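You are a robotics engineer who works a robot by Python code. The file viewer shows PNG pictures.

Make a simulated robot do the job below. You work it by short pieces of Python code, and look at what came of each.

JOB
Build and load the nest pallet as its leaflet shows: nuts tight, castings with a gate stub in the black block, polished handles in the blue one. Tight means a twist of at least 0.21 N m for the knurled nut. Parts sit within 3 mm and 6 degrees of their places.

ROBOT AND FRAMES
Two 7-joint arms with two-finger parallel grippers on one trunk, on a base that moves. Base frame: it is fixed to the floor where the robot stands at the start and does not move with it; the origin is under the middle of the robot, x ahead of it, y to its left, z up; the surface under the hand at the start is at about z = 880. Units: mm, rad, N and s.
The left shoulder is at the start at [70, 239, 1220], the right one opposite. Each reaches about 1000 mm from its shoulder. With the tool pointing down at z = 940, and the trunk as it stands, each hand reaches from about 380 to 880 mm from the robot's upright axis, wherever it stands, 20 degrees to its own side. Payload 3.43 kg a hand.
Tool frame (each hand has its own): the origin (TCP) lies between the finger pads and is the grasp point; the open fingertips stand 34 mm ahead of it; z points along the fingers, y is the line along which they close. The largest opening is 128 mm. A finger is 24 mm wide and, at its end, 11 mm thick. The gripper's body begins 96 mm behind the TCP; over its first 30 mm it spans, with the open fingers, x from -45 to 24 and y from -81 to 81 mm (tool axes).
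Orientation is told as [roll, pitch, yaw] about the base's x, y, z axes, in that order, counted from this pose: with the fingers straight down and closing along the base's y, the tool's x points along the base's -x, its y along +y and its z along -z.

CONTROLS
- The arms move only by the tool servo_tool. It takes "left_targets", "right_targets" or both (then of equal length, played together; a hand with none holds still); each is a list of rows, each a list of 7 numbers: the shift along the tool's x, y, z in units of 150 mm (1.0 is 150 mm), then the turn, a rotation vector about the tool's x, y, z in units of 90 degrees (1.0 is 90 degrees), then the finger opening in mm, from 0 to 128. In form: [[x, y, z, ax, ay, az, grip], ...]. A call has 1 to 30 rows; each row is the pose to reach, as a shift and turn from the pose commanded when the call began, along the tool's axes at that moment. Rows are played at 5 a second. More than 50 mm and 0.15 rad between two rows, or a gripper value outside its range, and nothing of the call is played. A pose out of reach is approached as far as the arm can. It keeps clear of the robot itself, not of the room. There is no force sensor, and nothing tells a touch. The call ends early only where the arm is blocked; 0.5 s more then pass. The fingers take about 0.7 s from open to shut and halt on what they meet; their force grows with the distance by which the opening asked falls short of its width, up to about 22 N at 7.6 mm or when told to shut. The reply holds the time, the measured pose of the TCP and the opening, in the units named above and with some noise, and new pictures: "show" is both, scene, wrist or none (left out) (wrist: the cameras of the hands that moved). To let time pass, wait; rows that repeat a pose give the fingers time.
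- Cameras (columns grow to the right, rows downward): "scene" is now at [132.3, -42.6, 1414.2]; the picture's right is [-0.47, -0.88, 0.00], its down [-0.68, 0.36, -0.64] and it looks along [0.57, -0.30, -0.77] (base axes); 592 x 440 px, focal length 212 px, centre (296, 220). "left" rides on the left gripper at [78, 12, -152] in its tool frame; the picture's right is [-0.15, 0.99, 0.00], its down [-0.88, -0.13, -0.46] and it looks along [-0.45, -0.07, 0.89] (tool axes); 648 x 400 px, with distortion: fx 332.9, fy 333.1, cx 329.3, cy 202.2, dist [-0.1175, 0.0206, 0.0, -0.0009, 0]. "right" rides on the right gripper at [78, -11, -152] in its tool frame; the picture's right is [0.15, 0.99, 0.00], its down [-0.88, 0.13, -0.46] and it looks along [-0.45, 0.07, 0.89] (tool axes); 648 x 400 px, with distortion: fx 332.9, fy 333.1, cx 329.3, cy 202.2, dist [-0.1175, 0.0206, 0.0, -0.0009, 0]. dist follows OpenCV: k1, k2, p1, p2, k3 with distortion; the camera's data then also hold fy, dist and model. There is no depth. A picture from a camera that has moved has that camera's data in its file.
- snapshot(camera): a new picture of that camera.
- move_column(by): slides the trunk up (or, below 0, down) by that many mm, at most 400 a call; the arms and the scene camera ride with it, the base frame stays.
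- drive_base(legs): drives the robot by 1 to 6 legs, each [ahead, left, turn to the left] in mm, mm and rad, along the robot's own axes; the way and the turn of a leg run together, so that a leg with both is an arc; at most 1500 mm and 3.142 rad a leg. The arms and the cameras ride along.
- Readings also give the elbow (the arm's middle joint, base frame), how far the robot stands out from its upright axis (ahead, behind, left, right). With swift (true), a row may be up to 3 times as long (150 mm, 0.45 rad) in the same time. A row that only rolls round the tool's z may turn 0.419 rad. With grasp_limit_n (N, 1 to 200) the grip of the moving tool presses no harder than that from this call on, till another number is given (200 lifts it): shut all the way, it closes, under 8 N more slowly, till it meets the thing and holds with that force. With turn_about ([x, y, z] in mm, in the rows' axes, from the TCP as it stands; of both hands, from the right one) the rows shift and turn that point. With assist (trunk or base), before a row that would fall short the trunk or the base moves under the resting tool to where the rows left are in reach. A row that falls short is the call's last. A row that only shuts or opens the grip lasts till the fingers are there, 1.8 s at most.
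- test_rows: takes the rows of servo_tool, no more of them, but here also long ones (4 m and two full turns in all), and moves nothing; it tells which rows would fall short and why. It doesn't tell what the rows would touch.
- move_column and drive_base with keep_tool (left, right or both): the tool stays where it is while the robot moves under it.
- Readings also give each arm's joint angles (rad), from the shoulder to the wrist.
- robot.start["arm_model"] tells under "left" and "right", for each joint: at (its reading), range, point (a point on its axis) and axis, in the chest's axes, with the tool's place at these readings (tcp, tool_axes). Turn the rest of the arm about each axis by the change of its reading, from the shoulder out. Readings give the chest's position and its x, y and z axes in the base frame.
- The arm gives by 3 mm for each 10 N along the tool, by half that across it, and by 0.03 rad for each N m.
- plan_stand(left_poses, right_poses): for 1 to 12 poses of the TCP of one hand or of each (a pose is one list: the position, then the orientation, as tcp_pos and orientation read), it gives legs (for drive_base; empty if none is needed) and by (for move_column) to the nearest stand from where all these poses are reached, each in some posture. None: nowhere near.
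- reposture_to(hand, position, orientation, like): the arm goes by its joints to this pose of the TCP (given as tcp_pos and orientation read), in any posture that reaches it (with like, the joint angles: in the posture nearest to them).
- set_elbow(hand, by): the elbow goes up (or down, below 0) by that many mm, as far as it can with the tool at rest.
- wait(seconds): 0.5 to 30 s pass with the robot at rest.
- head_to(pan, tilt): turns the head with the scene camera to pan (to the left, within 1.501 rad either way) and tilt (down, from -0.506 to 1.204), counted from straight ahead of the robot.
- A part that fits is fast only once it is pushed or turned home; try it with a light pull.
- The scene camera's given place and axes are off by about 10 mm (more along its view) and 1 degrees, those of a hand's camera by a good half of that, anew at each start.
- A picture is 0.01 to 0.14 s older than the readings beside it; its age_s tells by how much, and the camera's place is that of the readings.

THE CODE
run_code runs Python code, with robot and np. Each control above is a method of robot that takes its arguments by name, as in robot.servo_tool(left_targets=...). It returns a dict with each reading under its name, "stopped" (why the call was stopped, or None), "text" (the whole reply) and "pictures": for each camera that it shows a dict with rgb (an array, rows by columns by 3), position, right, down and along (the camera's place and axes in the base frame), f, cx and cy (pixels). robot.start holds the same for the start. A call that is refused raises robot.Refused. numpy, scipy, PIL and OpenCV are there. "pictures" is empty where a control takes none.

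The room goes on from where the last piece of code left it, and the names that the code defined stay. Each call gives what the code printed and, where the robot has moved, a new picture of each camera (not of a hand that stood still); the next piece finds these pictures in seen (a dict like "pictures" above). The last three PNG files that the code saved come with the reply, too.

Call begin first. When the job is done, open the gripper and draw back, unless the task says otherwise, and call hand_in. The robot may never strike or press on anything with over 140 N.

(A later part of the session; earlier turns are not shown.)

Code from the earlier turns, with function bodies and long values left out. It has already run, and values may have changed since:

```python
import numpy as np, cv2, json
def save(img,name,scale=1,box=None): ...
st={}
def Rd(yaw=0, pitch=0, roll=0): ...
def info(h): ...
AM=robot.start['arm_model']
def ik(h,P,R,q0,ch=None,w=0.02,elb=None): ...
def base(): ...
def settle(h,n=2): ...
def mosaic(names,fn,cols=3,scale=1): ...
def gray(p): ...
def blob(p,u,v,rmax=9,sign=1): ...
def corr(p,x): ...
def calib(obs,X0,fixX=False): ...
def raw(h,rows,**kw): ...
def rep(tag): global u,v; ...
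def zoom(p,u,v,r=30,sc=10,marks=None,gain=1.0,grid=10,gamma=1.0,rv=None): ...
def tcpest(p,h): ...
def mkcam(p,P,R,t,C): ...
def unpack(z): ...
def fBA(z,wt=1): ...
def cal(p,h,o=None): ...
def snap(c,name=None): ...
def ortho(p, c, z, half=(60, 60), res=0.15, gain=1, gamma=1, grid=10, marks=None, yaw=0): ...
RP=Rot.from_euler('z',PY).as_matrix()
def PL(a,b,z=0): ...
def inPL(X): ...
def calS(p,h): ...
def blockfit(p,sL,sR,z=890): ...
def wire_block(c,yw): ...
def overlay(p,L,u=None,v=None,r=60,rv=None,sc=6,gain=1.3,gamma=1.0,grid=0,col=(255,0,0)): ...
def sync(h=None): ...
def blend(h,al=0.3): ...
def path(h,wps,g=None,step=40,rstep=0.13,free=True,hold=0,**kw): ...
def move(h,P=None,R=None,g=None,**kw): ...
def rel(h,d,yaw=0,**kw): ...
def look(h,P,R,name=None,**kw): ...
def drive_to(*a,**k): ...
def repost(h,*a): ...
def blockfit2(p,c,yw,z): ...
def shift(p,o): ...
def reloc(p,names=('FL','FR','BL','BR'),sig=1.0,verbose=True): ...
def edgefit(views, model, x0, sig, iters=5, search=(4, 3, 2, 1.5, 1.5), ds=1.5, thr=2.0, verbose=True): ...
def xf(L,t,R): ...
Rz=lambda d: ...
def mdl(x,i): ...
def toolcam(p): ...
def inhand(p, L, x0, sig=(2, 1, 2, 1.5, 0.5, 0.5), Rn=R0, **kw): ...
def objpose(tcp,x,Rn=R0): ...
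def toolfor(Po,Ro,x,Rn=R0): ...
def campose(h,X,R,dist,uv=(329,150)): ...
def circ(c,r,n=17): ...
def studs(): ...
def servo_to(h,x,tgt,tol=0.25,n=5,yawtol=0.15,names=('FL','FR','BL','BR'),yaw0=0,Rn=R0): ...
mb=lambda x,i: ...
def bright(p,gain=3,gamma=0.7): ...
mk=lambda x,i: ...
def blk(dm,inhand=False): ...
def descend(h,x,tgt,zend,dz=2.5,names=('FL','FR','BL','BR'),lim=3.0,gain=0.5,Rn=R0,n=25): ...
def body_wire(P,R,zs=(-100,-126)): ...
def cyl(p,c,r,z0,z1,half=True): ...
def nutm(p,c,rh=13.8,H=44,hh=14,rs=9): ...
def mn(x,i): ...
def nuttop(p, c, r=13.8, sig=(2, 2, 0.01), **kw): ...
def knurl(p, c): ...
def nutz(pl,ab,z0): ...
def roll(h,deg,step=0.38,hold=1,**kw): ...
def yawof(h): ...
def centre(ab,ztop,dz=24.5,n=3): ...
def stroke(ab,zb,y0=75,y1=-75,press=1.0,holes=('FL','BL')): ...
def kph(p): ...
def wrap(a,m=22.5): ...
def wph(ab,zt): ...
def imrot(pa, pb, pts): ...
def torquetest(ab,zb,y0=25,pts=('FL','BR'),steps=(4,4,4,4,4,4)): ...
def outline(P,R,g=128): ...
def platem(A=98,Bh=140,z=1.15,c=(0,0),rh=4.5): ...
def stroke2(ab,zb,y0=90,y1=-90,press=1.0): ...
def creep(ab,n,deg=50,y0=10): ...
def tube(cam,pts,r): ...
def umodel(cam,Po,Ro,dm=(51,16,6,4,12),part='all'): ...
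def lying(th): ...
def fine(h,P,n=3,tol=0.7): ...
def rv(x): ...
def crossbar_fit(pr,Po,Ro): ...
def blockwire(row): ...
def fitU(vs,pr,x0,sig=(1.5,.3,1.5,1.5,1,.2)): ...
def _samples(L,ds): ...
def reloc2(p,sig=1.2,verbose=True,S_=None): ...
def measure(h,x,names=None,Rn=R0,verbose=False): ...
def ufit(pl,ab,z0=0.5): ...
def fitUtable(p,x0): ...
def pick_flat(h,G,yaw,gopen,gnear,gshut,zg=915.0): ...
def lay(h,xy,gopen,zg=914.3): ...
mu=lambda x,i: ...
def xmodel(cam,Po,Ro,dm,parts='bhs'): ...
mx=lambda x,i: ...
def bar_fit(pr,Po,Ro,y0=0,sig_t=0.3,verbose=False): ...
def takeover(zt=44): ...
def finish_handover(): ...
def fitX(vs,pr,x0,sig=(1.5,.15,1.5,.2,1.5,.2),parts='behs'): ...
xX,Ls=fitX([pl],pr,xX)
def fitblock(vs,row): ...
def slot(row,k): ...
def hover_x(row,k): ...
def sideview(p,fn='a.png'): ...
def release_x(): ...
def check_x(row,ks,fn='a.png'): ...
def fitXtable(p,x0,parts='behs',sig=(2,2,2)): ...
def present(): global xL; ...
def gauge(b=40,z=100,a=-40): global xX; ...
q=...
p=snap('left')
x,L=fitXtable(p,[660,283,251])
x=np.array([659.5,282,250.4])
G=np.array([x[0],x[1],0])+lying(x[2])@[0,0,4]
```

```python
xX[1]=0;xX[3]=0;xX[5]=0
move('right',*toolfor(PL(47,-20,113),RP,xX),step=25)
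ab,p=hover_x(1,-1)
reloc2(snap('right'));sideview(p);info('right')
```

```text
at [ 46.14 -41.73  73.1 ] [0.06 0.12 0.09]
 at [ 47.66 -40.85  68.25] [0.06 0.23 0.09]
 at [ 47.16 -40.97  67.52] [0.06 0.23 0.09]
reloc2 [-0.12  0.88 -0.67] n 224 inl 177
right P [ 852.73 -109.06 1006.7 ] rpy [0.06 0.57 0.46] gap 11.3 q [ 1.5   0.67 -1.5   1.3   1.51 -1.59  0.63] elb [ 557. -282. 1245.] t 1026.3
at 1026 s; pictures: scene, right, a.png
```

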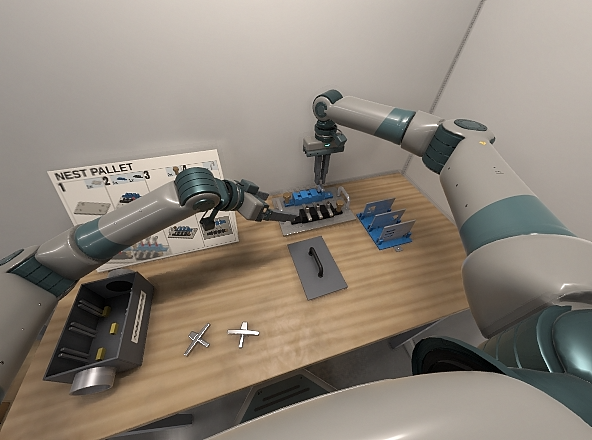

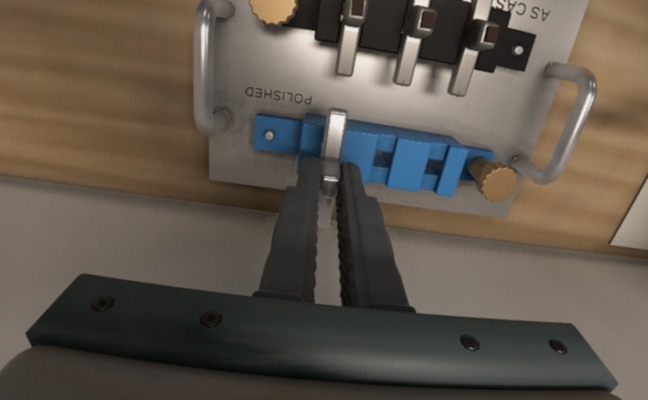

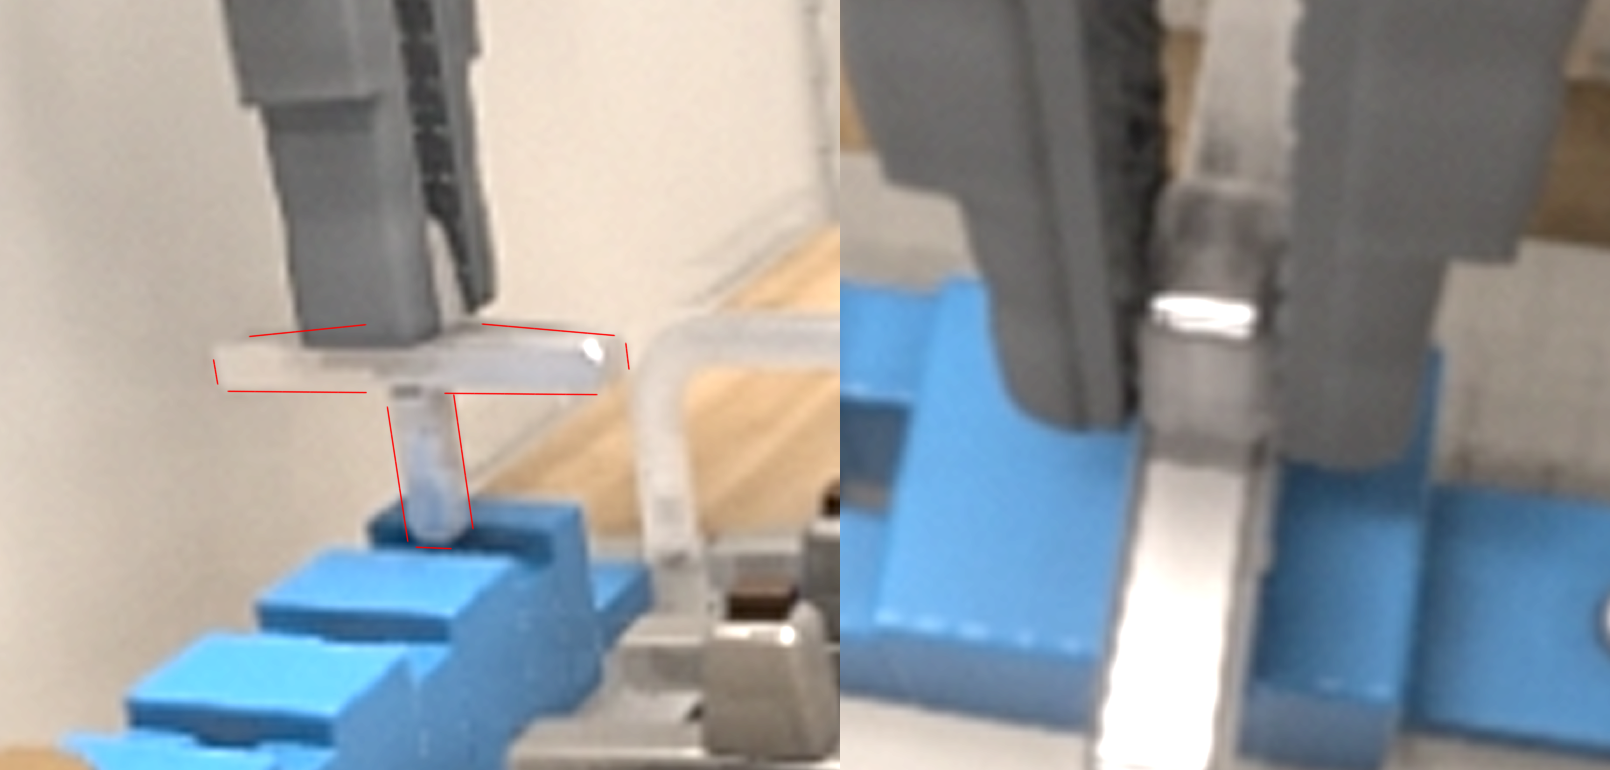

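```python
p=descend('right',xX,ab,27,dz=2.5,lim=2.5)
sideview(p)
```

```text
[ 47.83 -40.83  65.54] [0.06 0.23 0.09] lag [-0.47  0.58 -0.6 ]
[ 47.25 -41.15  62.74] [0.06 0.23 0.09] lag [-0.17  0.97 -0.29]
[ 47.28 -40.71  60.62] [0.06 0.23 0.09] lag [-0.19  0.74 -0.68]
[ 46.6  -40.5   58.26] [0.06 0.23 0.09] lag [ 0.49  0.54 -0.81]
[ 47.2  -40.69  56.04] [0.06 0.23 0.09] lag [ 0.22  0.62 -1.1 ]
[ 46.92 -40.79  52.87] [0.06 0.23 0.09] lag [ 0.53  0.72 -0.43]
[ 47.62 -40.56  50.9 ] [0.06 0.23 0.09] lag [ 0.01  0.53 -0.96]
[ 47.79 -41.11  47.36] [0.06 0.23 0.09] lag [-0.34  1.    0.08]
[ 46.76 -42.22  47.11] [0.06 0.23 0.09] lag [ 0.42  2.32 -2.17]
[ 47.43 -40.95  43.13] [0.06 0.23 0.09] lag [ 0.01  1.65 -0.69]
[ 46.98 -40.87  41.65] [0.06 0.23 0.09] lag [ 0.38  1.69 -1.7 ]
[ 47.72 -40.63  38.56] [0.06 0.23 0.09] lag [-0.22  1.53 -1.11]
[ 46.95 -40.27  36.03] [0.06 0.23 0.09] lag [ 0.33  1.14 -1.09]
[ 47.24 -40.71  32.97] [0.06 0.23 0.09] lag [ 0.2   1.36 -0.53]
[ 47.27 -40.47  31.91] [0.11 0.06 0.15] lag [ 0.32  1.17 -1.98]
[ 47.39 -40.31  31.97] [-0.    0.    0.21] lag [ 0.25  0.79 -4.53]
at 1037 s; pictures: scene, right, a.png
```

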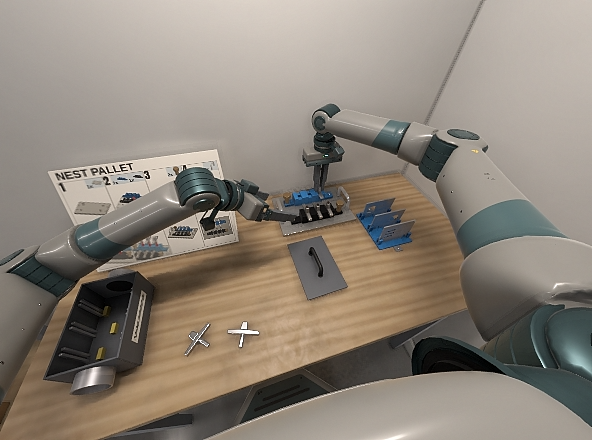

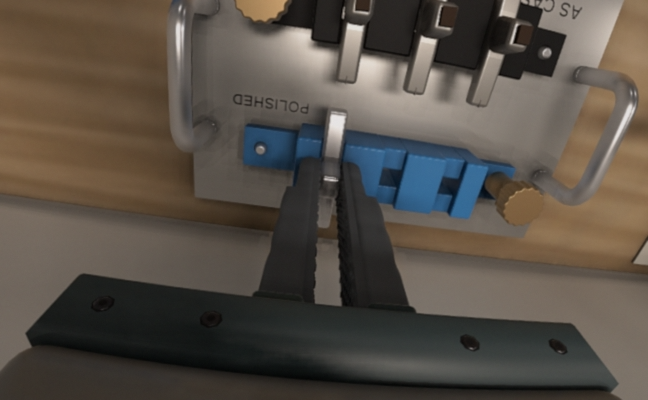

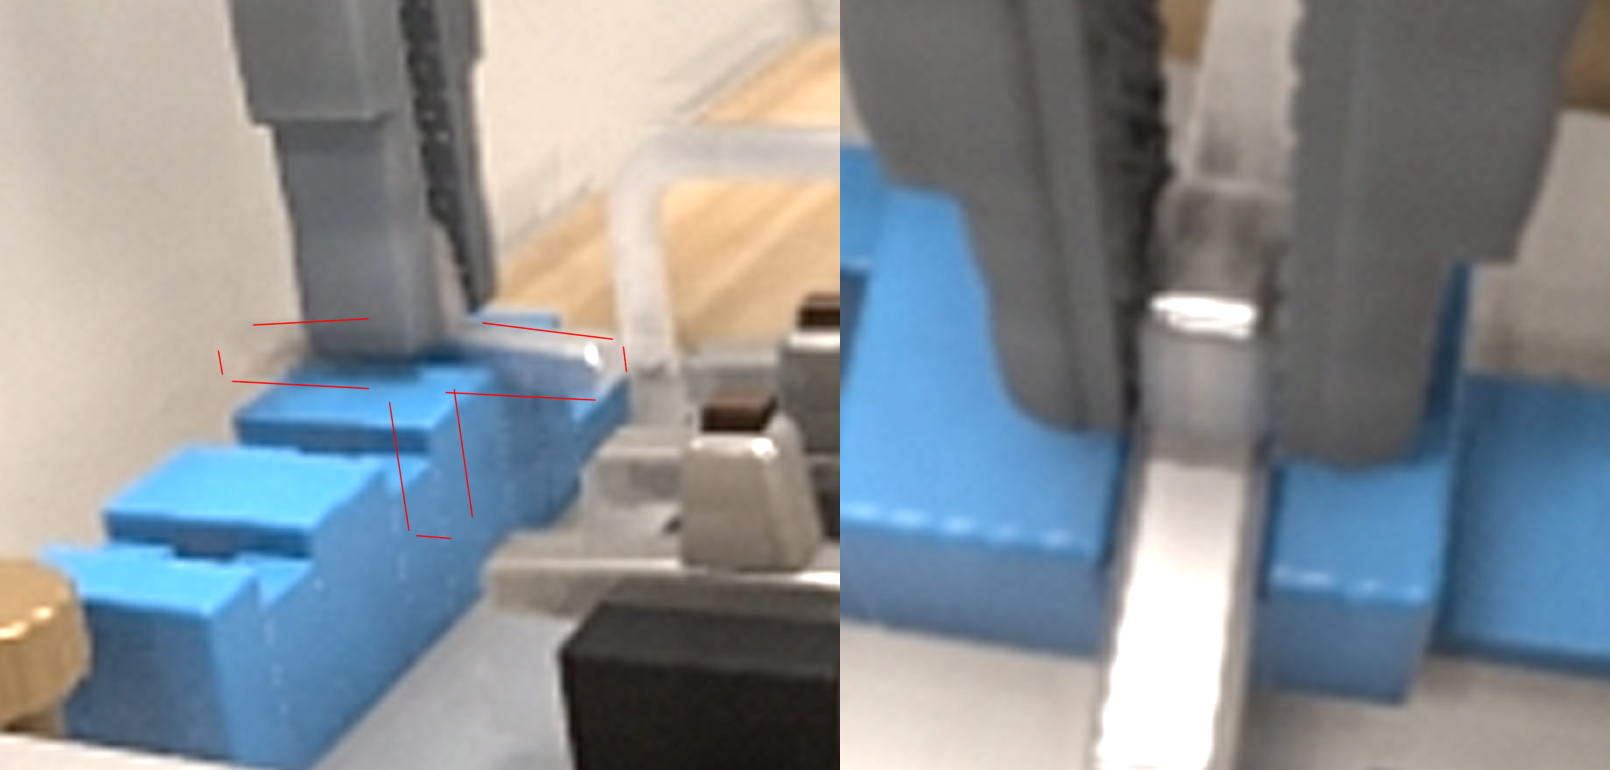

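```python
release_x();check_x(1,[-1])
move('right',(700,-100,1090),Rd(0),g=40)
path('left',[((620,230,1100),Rd(-50,-30)),((560,260,1040),Rd(-18))],g=96)
drive_to(10,170)
p=look('left',(437,244,965),Rd(-18.6));info('left')
x,L=fitXtable(p,[433.5,245,71.4]);print(x)
save(overlay(p,L,r=90,rv=70,sc=5,gain=1),'b.png')
```

```text
slot 1 -1 [-0.46 -0.43 32.64 -3.79 -0.88  1.33]
base (array([ 14.79, 170.93]), 0.009999999999999953) None
left P [436.75 243.47 965.3 ] rpy [  0.23   0.   -18.39] gap 96.2 q [ 1.32  0.46 -1.51  2.26  1.36 -1.68  1.44] elb [ 465.  578. 1176.] t 1048.7 
edgefit n 158 of 205 mad 0.32
[431.92 244.69  69.87]
at 1049 s; pictures: scene, right, left, a.png, b.png
```

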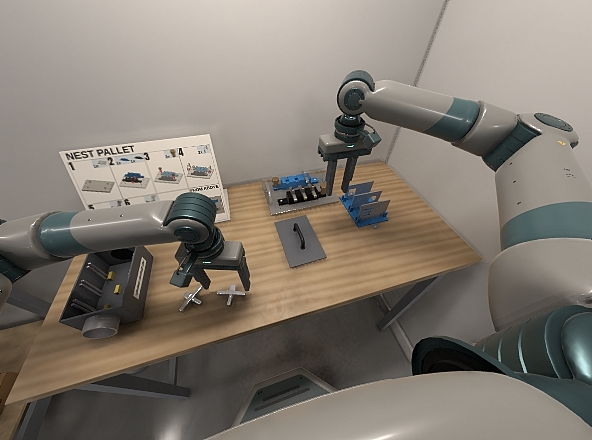

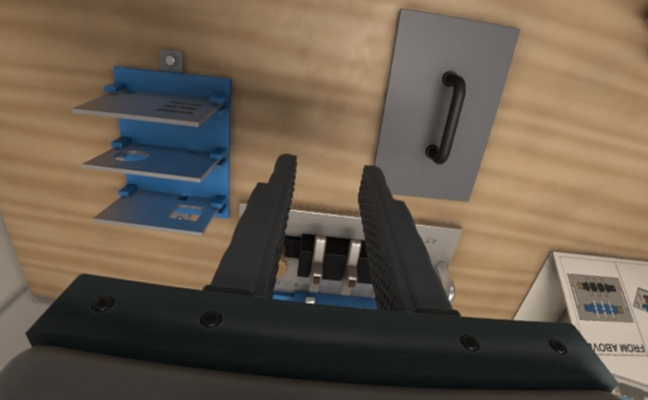

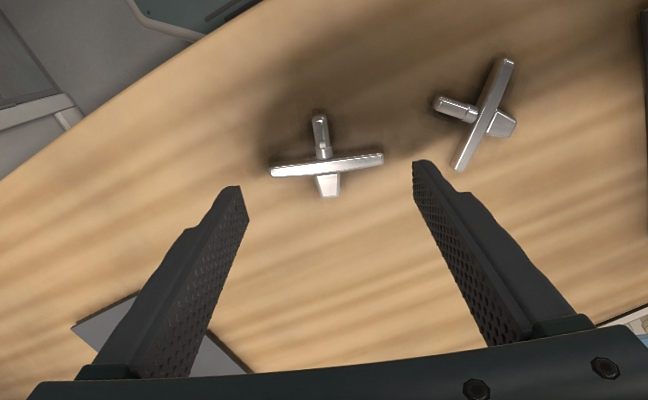

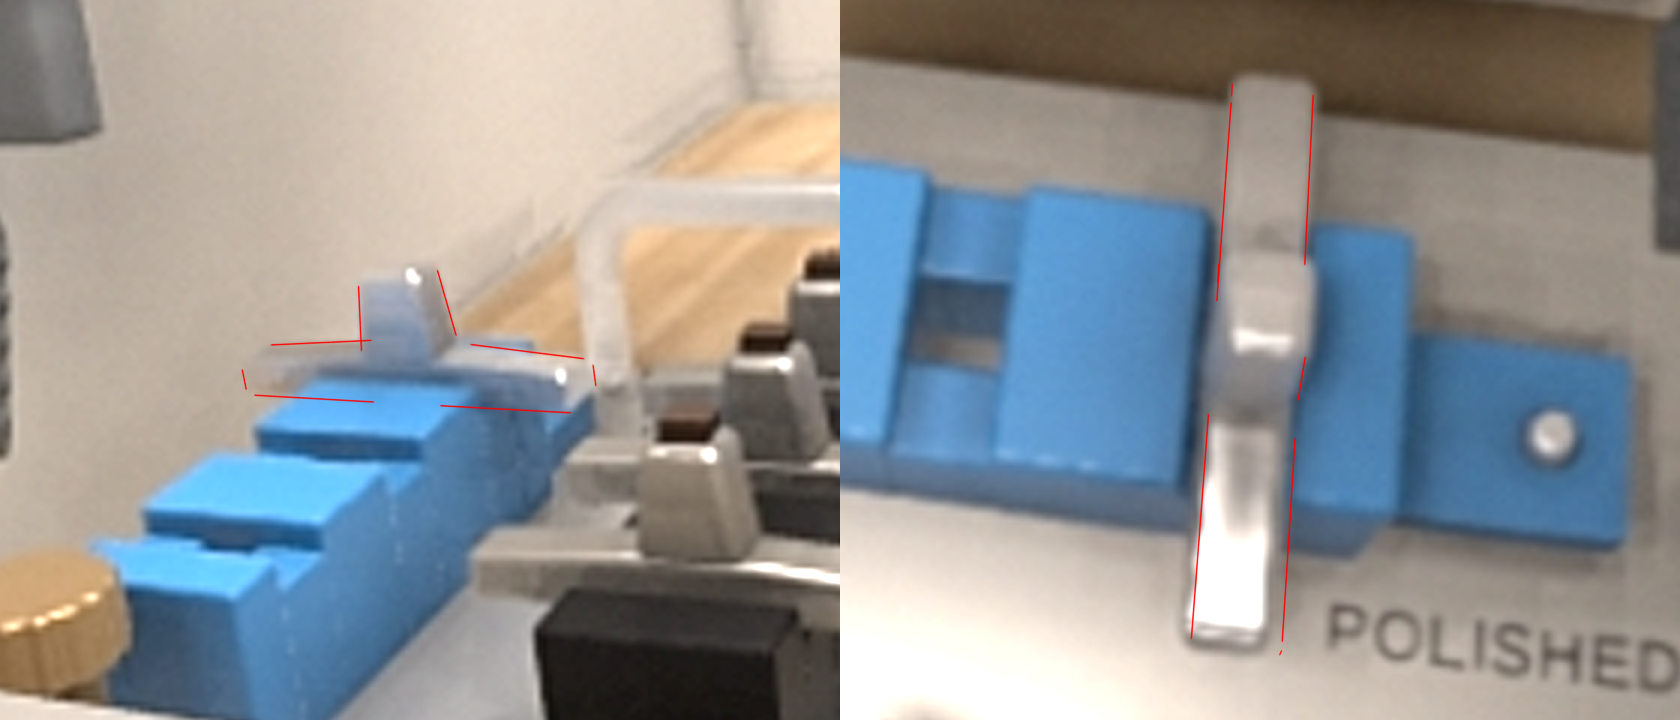

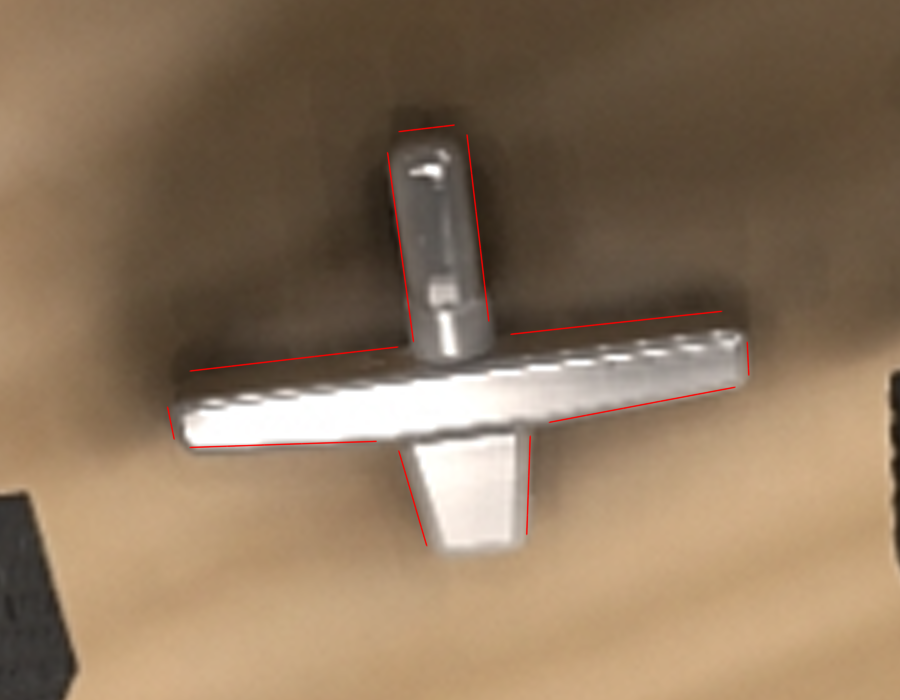

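```python
x=np.array([432.4,245,70.5]);G=np.array([x[0],x[1],0])+lying(x[2])@[0,0,4]
pick_flat('left',G,x[2]-90,96,82,55,zg=914.6)
assert 76<st['left_finger_gap']<82
path('left',[((470,200,1030),Rd(-60))],hold=1)
drive_to(130,190);info('left');info('right')
present()
```

```text
hover [0.25 0.24 0.61]
down [ 0.26  0.62 -0.07]
gap 82.4 79.5 79.5
base (array([131.37, 192.84]), 0.009999999999999953) None
left P [ 584.61  220.78 1030.2 ] rpy [ -0.23  -0.46 -59.76] gap 79.5 q [ 1.45  0.36 -1.45  2.13  1.51 -1.69  0.7 ] elb [ 603.  562. 1229.] t 1058.7 
right P [ 703.07  -95.99 1090.5 ] rpy [-0.06 -0.17  0.  ] gap 39.5 q [ 1.57  0.92 -1.41  1.91  1.61 -1.72  1.02] elb [ 493. -361. 1274.] t 1058.7 
edgefit n 174 of 197 mad 0.11
xL [ 4.    0.11 29.48  0.83  0.24 -0.63]
edgefit n 81 of 86 mad 0.19
bar [0.13 5.83]
[ 4.    0.11 29.34  0.    0.    0.  ]
at 1064 s; pictures: scene, right, left, a.png
```

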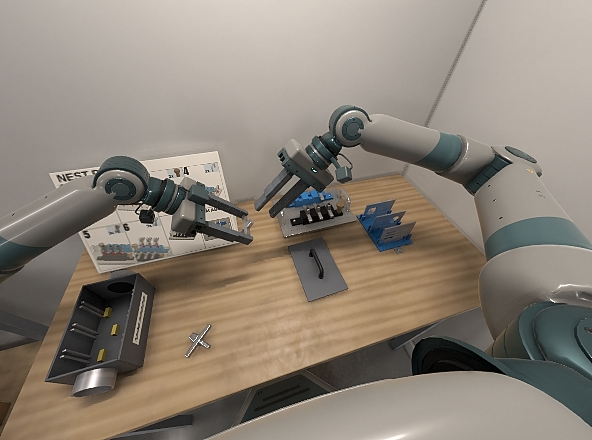

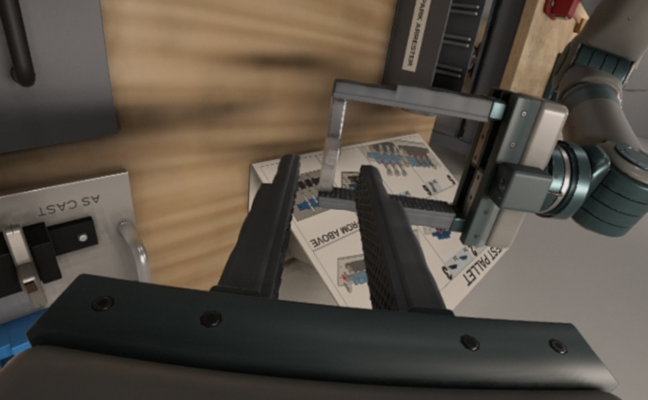

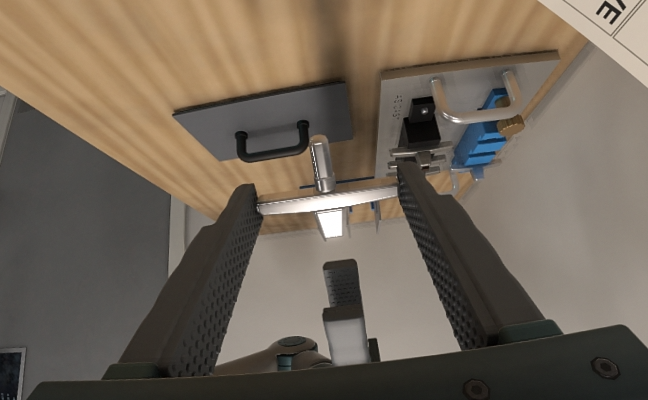

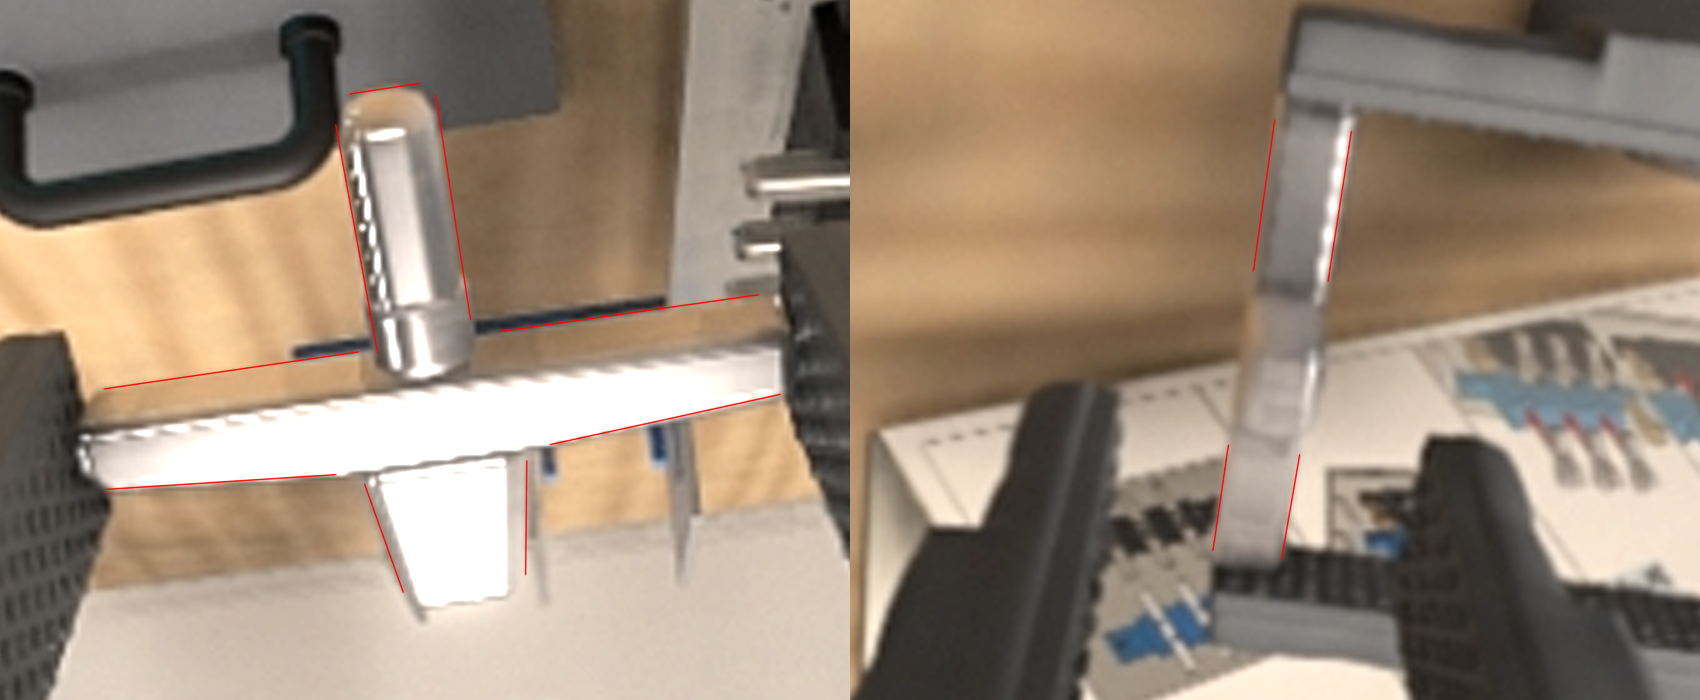

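```python
save(takeover(),'b.png')
finish_handover()
gauge(b=45,z=113,a=-30)
```

```text
[0.35 5.44] [-0.05  1.89  0.85]
[0.87 5.3 ] [-0.22  1.43 -0.34]
[0.67 5.44] [-0.11 -0.46 -0.29]
16.4 11.7
reloc2 [ 0.81  0.46 -0.16] n 383 inl 313
reloc2 [0.36 0.49 0.71] n 364 inl 313
edgefit n 159 of 204 mad 0.22
[ 0.29 -0.03 45.93 -0.06  0.12  0.  ] 11.7
at 1077 s; pictures: scene, right, left, b.png, a.png
```

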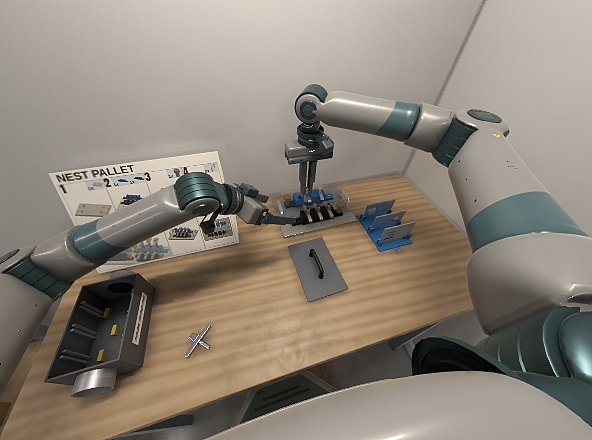

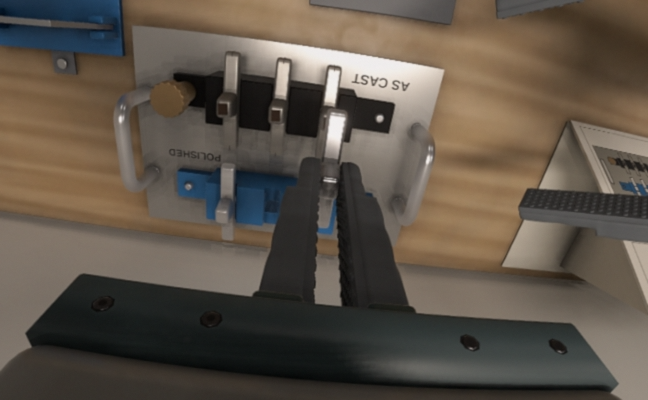

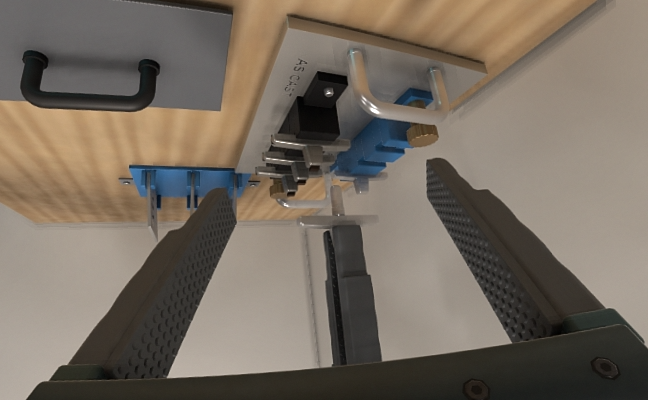

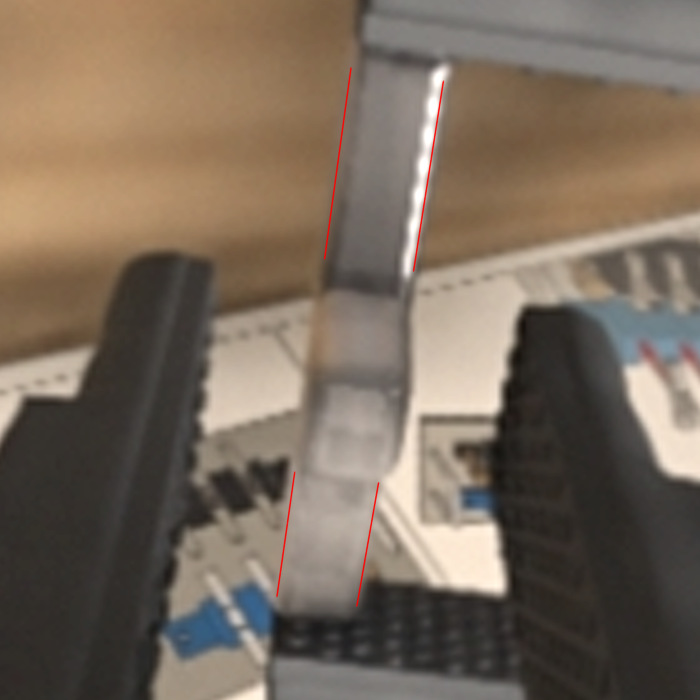

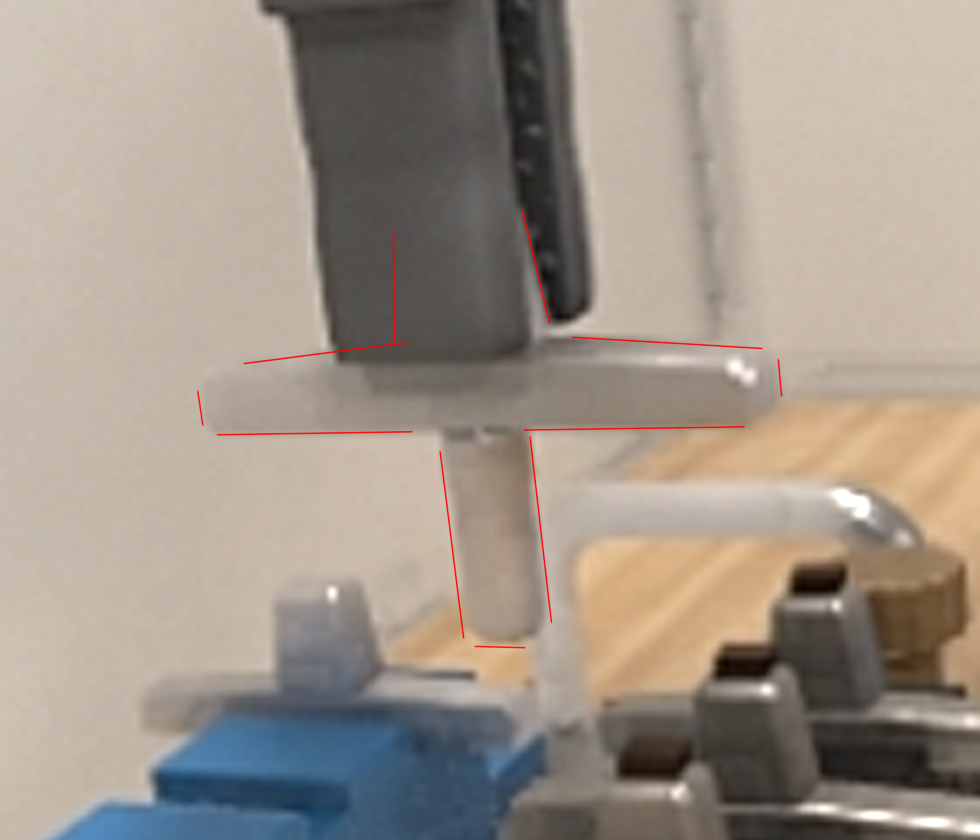

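```python
xX[1]=0;xX[3]=0;xX[5]=0
move('right',*toolfor(PL(47,10,113),RP,xX),step=25)
ab,p=hover_x(1,0)
p=descend('right',xX,ab,27,dz=2.5,lim=2.5)
sideview(p)
```

```text
at [48.03 -0.6  73.  ] [-0.23  0.06  0.09]
 at [47.6  -0.77 67.87] [-0.23  0.06  0.09]
[47.63 -0.28 65.52] [-0.23  0.06  0.09] lag [-0.78 -0.4  -0.45]
[47.43 -0.96 63.13] [-0.23  0.06  0.09] lag [-0.67  0.06 -0.56]
[47.3  -0.23 61.15] [-0.23  0.06  0.09] lag [-0.54 -0.54 -1.08]
[47.68 -1.18 58.15] [-0.23  0.06  0.09] lag [-0.85  0.17 -0.58]
[47.34 -1.26 55.61] [-0.23 -0.05 -0.02] lag [-0.53  0.49 -0.54]
[47.96 -0.65 53.04] [-0.23  0.    0.15] lag [-1.15  0.15 -0.46]
[47.31 -0.88 50.3 ] [-0.23 -0.05 -0.08] lag [-0.71  0.35 -0.23]
[47.65 -1.37 48.64] [-0.17  0.    0.09] lag [-1.04  0.98 -1.07]
[47.57 -0.41 45.82] [-0.17  0.    0.09] lag [-1.06  0.34 -0.75]
[47.78 -1.01 42.95] [-0.17  0.    0.09] lag [-1.34  0.79 -0.38]
[47.39 -0.18 41.01] [-0.17  0.    0.09] lag [-1.1   0.12 -0.94]
[46.91 -0.71 37.8 ] [-0.17  0.    0.09] lag [-0.6   0.38 -0.22]
[47.46 -0.28 36.18] [-0.17  0.    0.09] lag [-0.88 -0.04 -1.11]
[47.99 -0.87 33.26] [-0.17  0.    0.09] lag [-1.42  0.33 -0.69]
[47.66 -0.38 32.55] [-0.17 -0.11  0.09] lag [-1.27 -0.08 -2.48]
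[47.72 -0.61 32.44] [-0.17 -0.17 -0.14] lag [-1.4  -0.02 -4.87]
at 1091 s; pictures: scene, right, a.png
```

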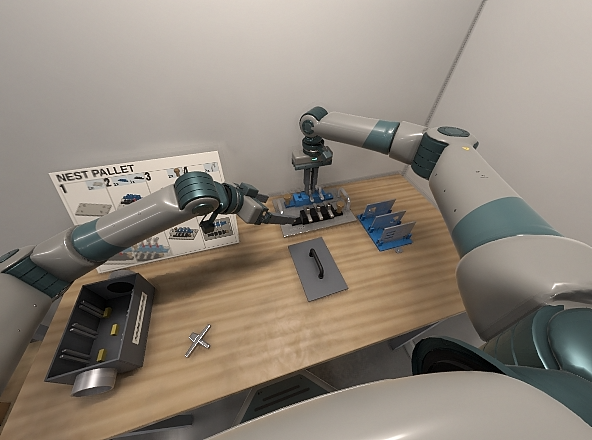

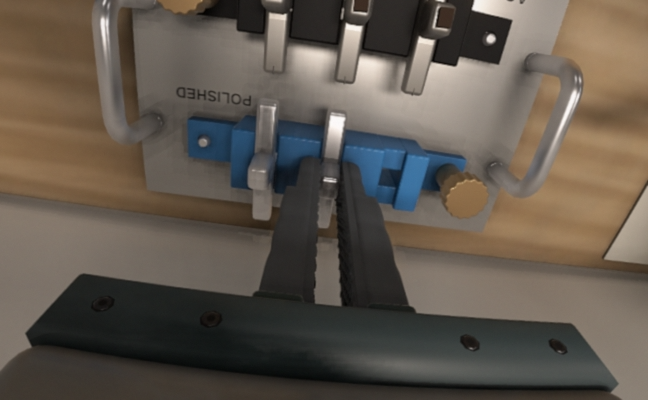

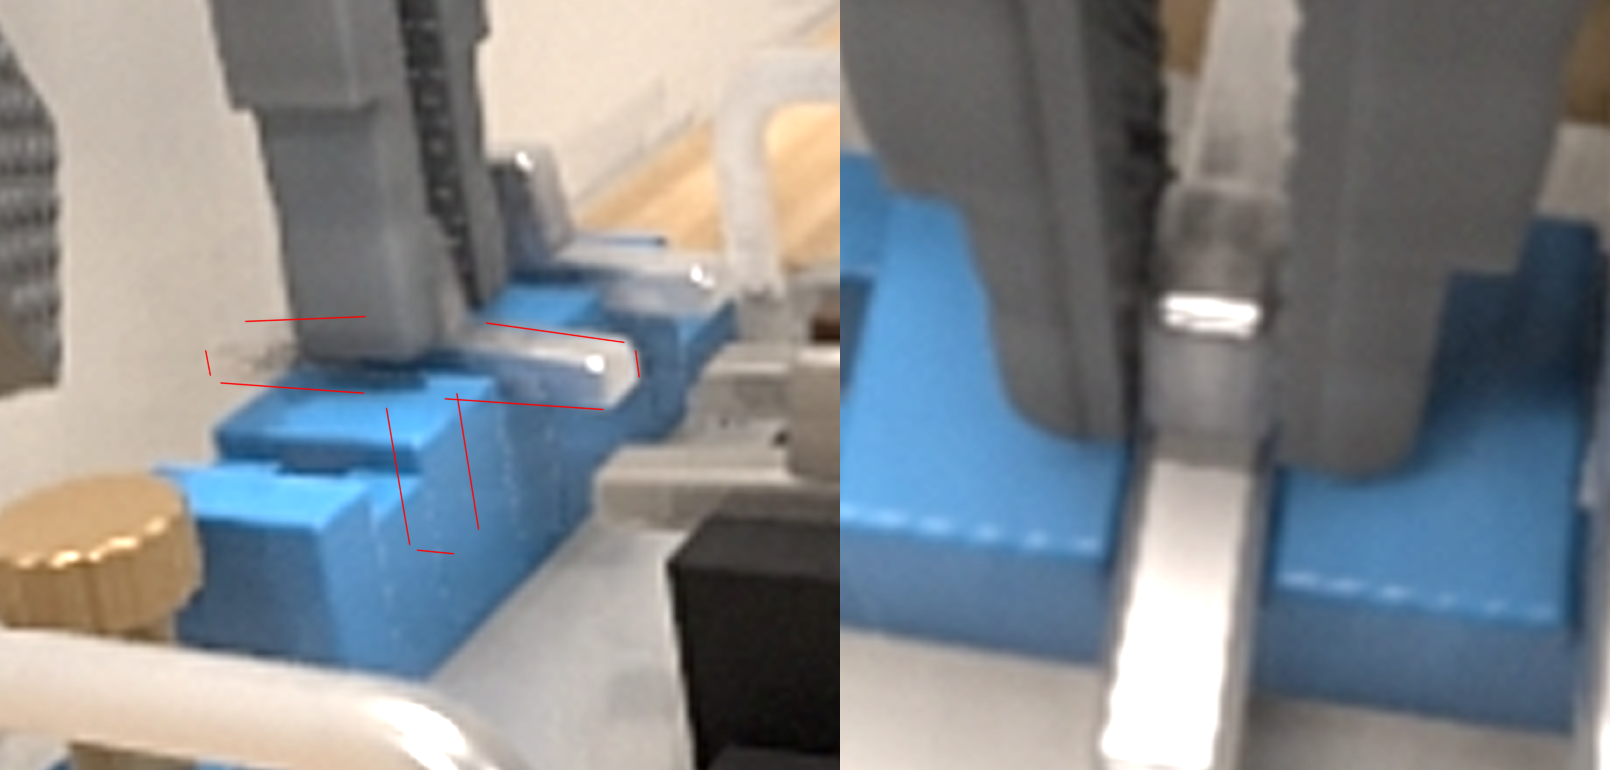

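```python
release_x();check_x(1,[-1,0])
move('right',(700,-100,1090),Rd(0),g=40)
path('left',[((620,230,1100),Rd(-50,-30)),((570,300,1040),Rd(0))],g=96)
drive_to(10,190)
move('left',(455,345,1010),Rd(46));p=look('left',(454,351,965),Rd(46));info('left')
x,L=fitXtable(p,[451,348,136]);print(x)
save(overlay(p,L,r=90,rv=70,sc=5,gain=1),'b.png')
```

```text
slot 1 -1 [-0.73 -0.79 32.2  -4.01 -0.04  1.42]
slot 1 0 [ 0.53  0.54 33.11  2.28 -0.28  1.2 ]
base (array([  6.19, 193.36]), 0.011999999999999955) None
left P [453.06 350.23 963.6 ] rpy [-0.11  0.23 46.18] gap 96.4 q [ 1.25  0.7  -1.41  2.27  1.35 -1.69  2.33] elb [ 405.  688. 1167.] t 1104.6 
edgefit n 182 of 205 mad 0.28
[450.45 347.92 136.73]
at 1105 s; pictures: scene, right, left, a.png, b.png
```

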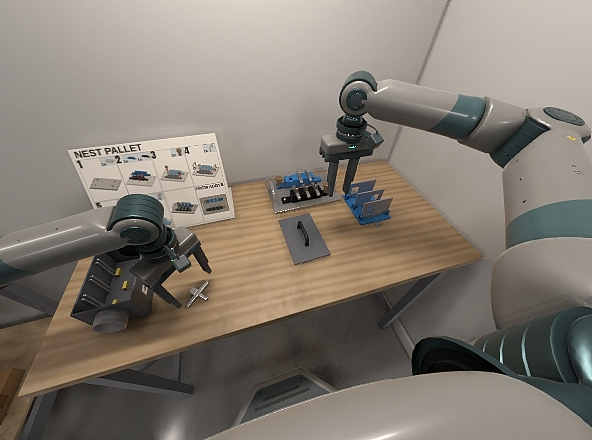

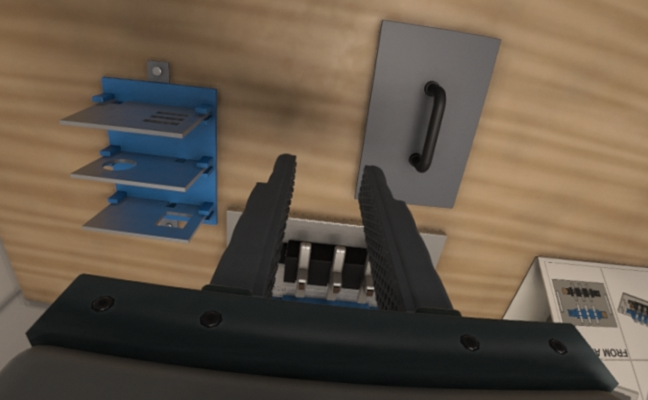

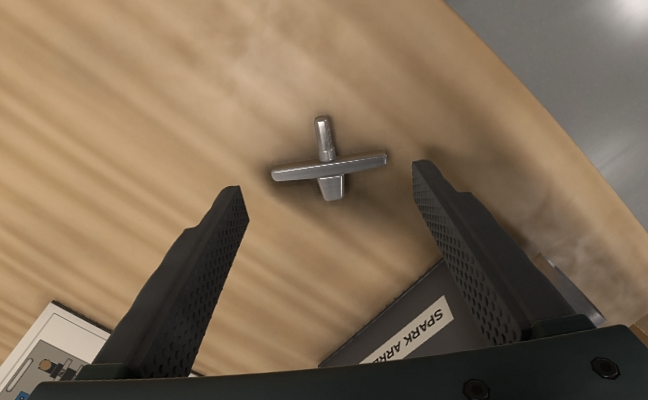

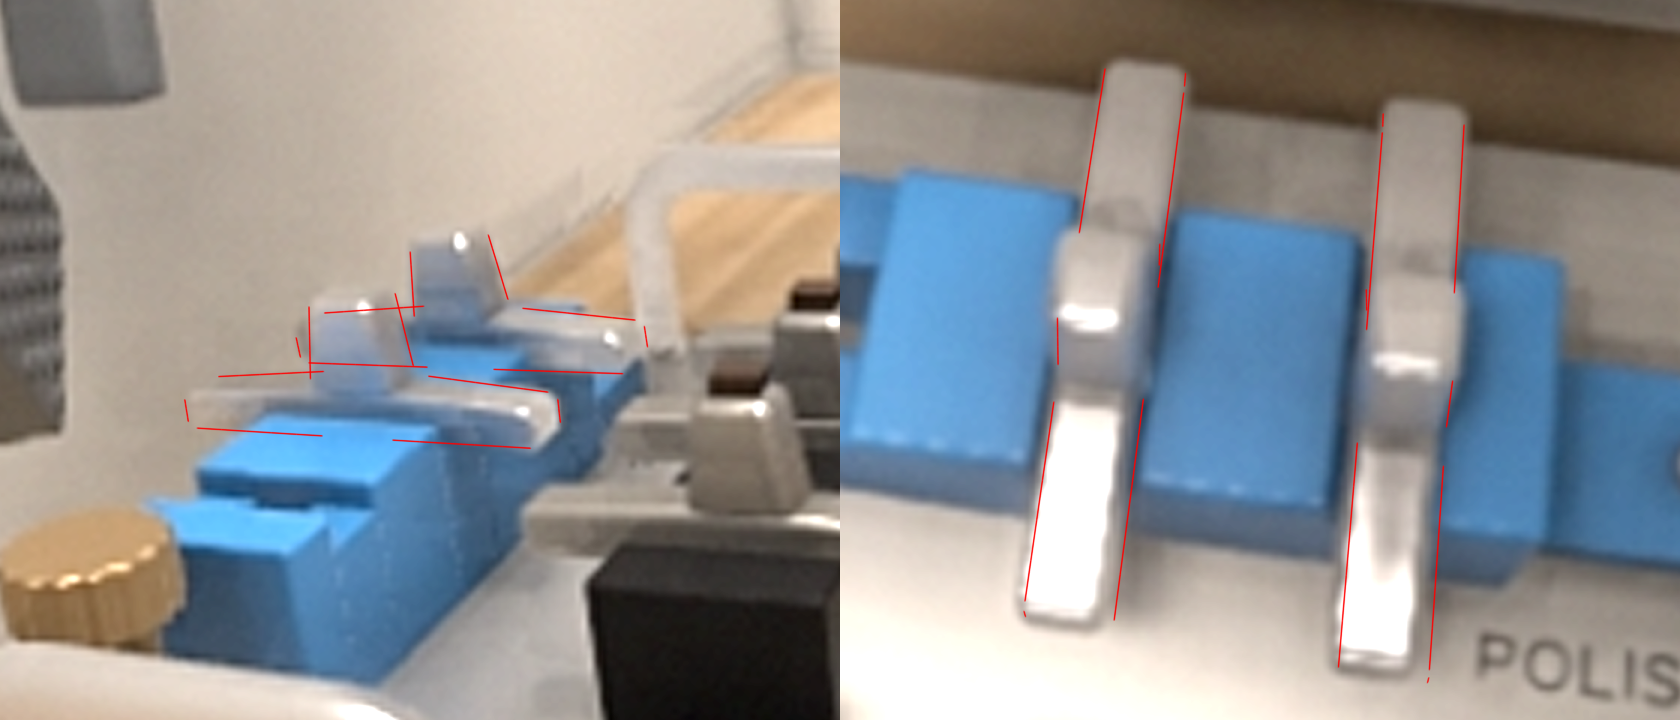

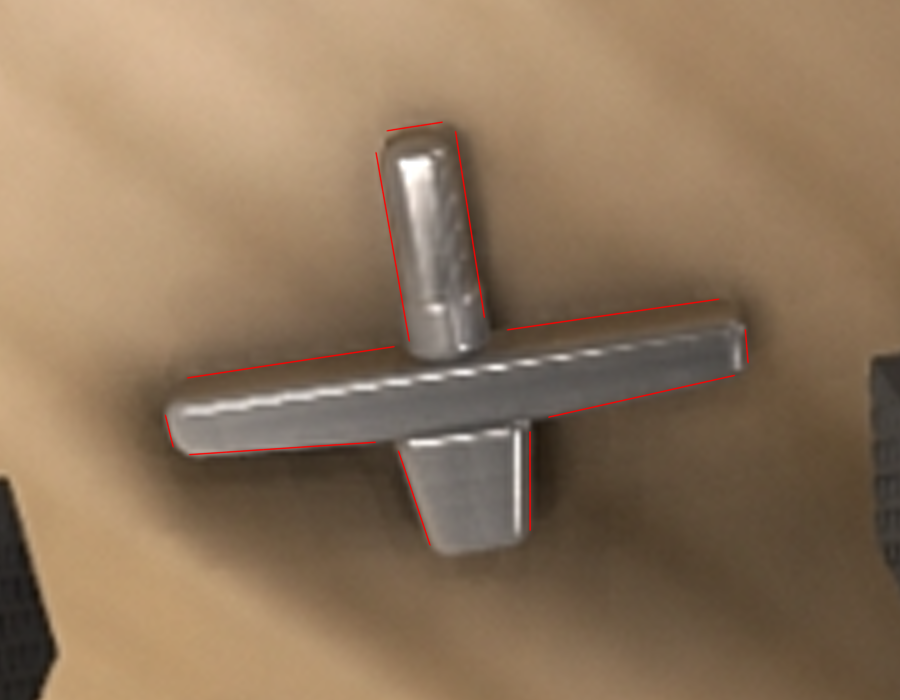

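```python
G=np.array([x[0],x[1],0])+lying(x[2])@[0,0,4]
pick_flat('left',G,x[2]-90,96,82,55,zg=914.6)
assert 76<st['left_finger_gap']<82
path('left',[((465,280,1020),Rd(0)),((470,210,1030),Rd(-60))],hold=1)
drive_to(130,190);info('left');info('right')
present()
```

```text
hover [-0.68  0.59  0.63]
down [ 0.42 -0.56 -0.87]
gap 82.5 79.4 79.4
base (array([127.71, 183.49]), 0.010999999999999954) None
left P [ 591.76  207.42 1030.1 ] rpy [  0.    -0.11 -59.76] gap 79.4 q [ 1.43  0.34 -1.44  2.09  1.5  -1.71  0.68] elb [ 605.  542. 1226.] t 1117.5 
right P [ 698.02 -106.17 1091.3 ] rpy [ 0.23  0.06 -0.  ] gap 40.3 q [ 1.61  0.93 -1.48  1.93  1.64 -1.68  1.01] elb [ 489. -375. 1291.] t 1117.5 
edgefit n 166 of 197 mad 0.2
xL [ 3.93  0.12 29.69  0.95  0.2  -0.41]
edgefit n 83 of 86 mad 0.21
bar [0.96 5.85]
[ 3.93  0.12 28.74  0.    0.    0.  ]
at 1122 s; pictures: scene, right, left, a.png
```

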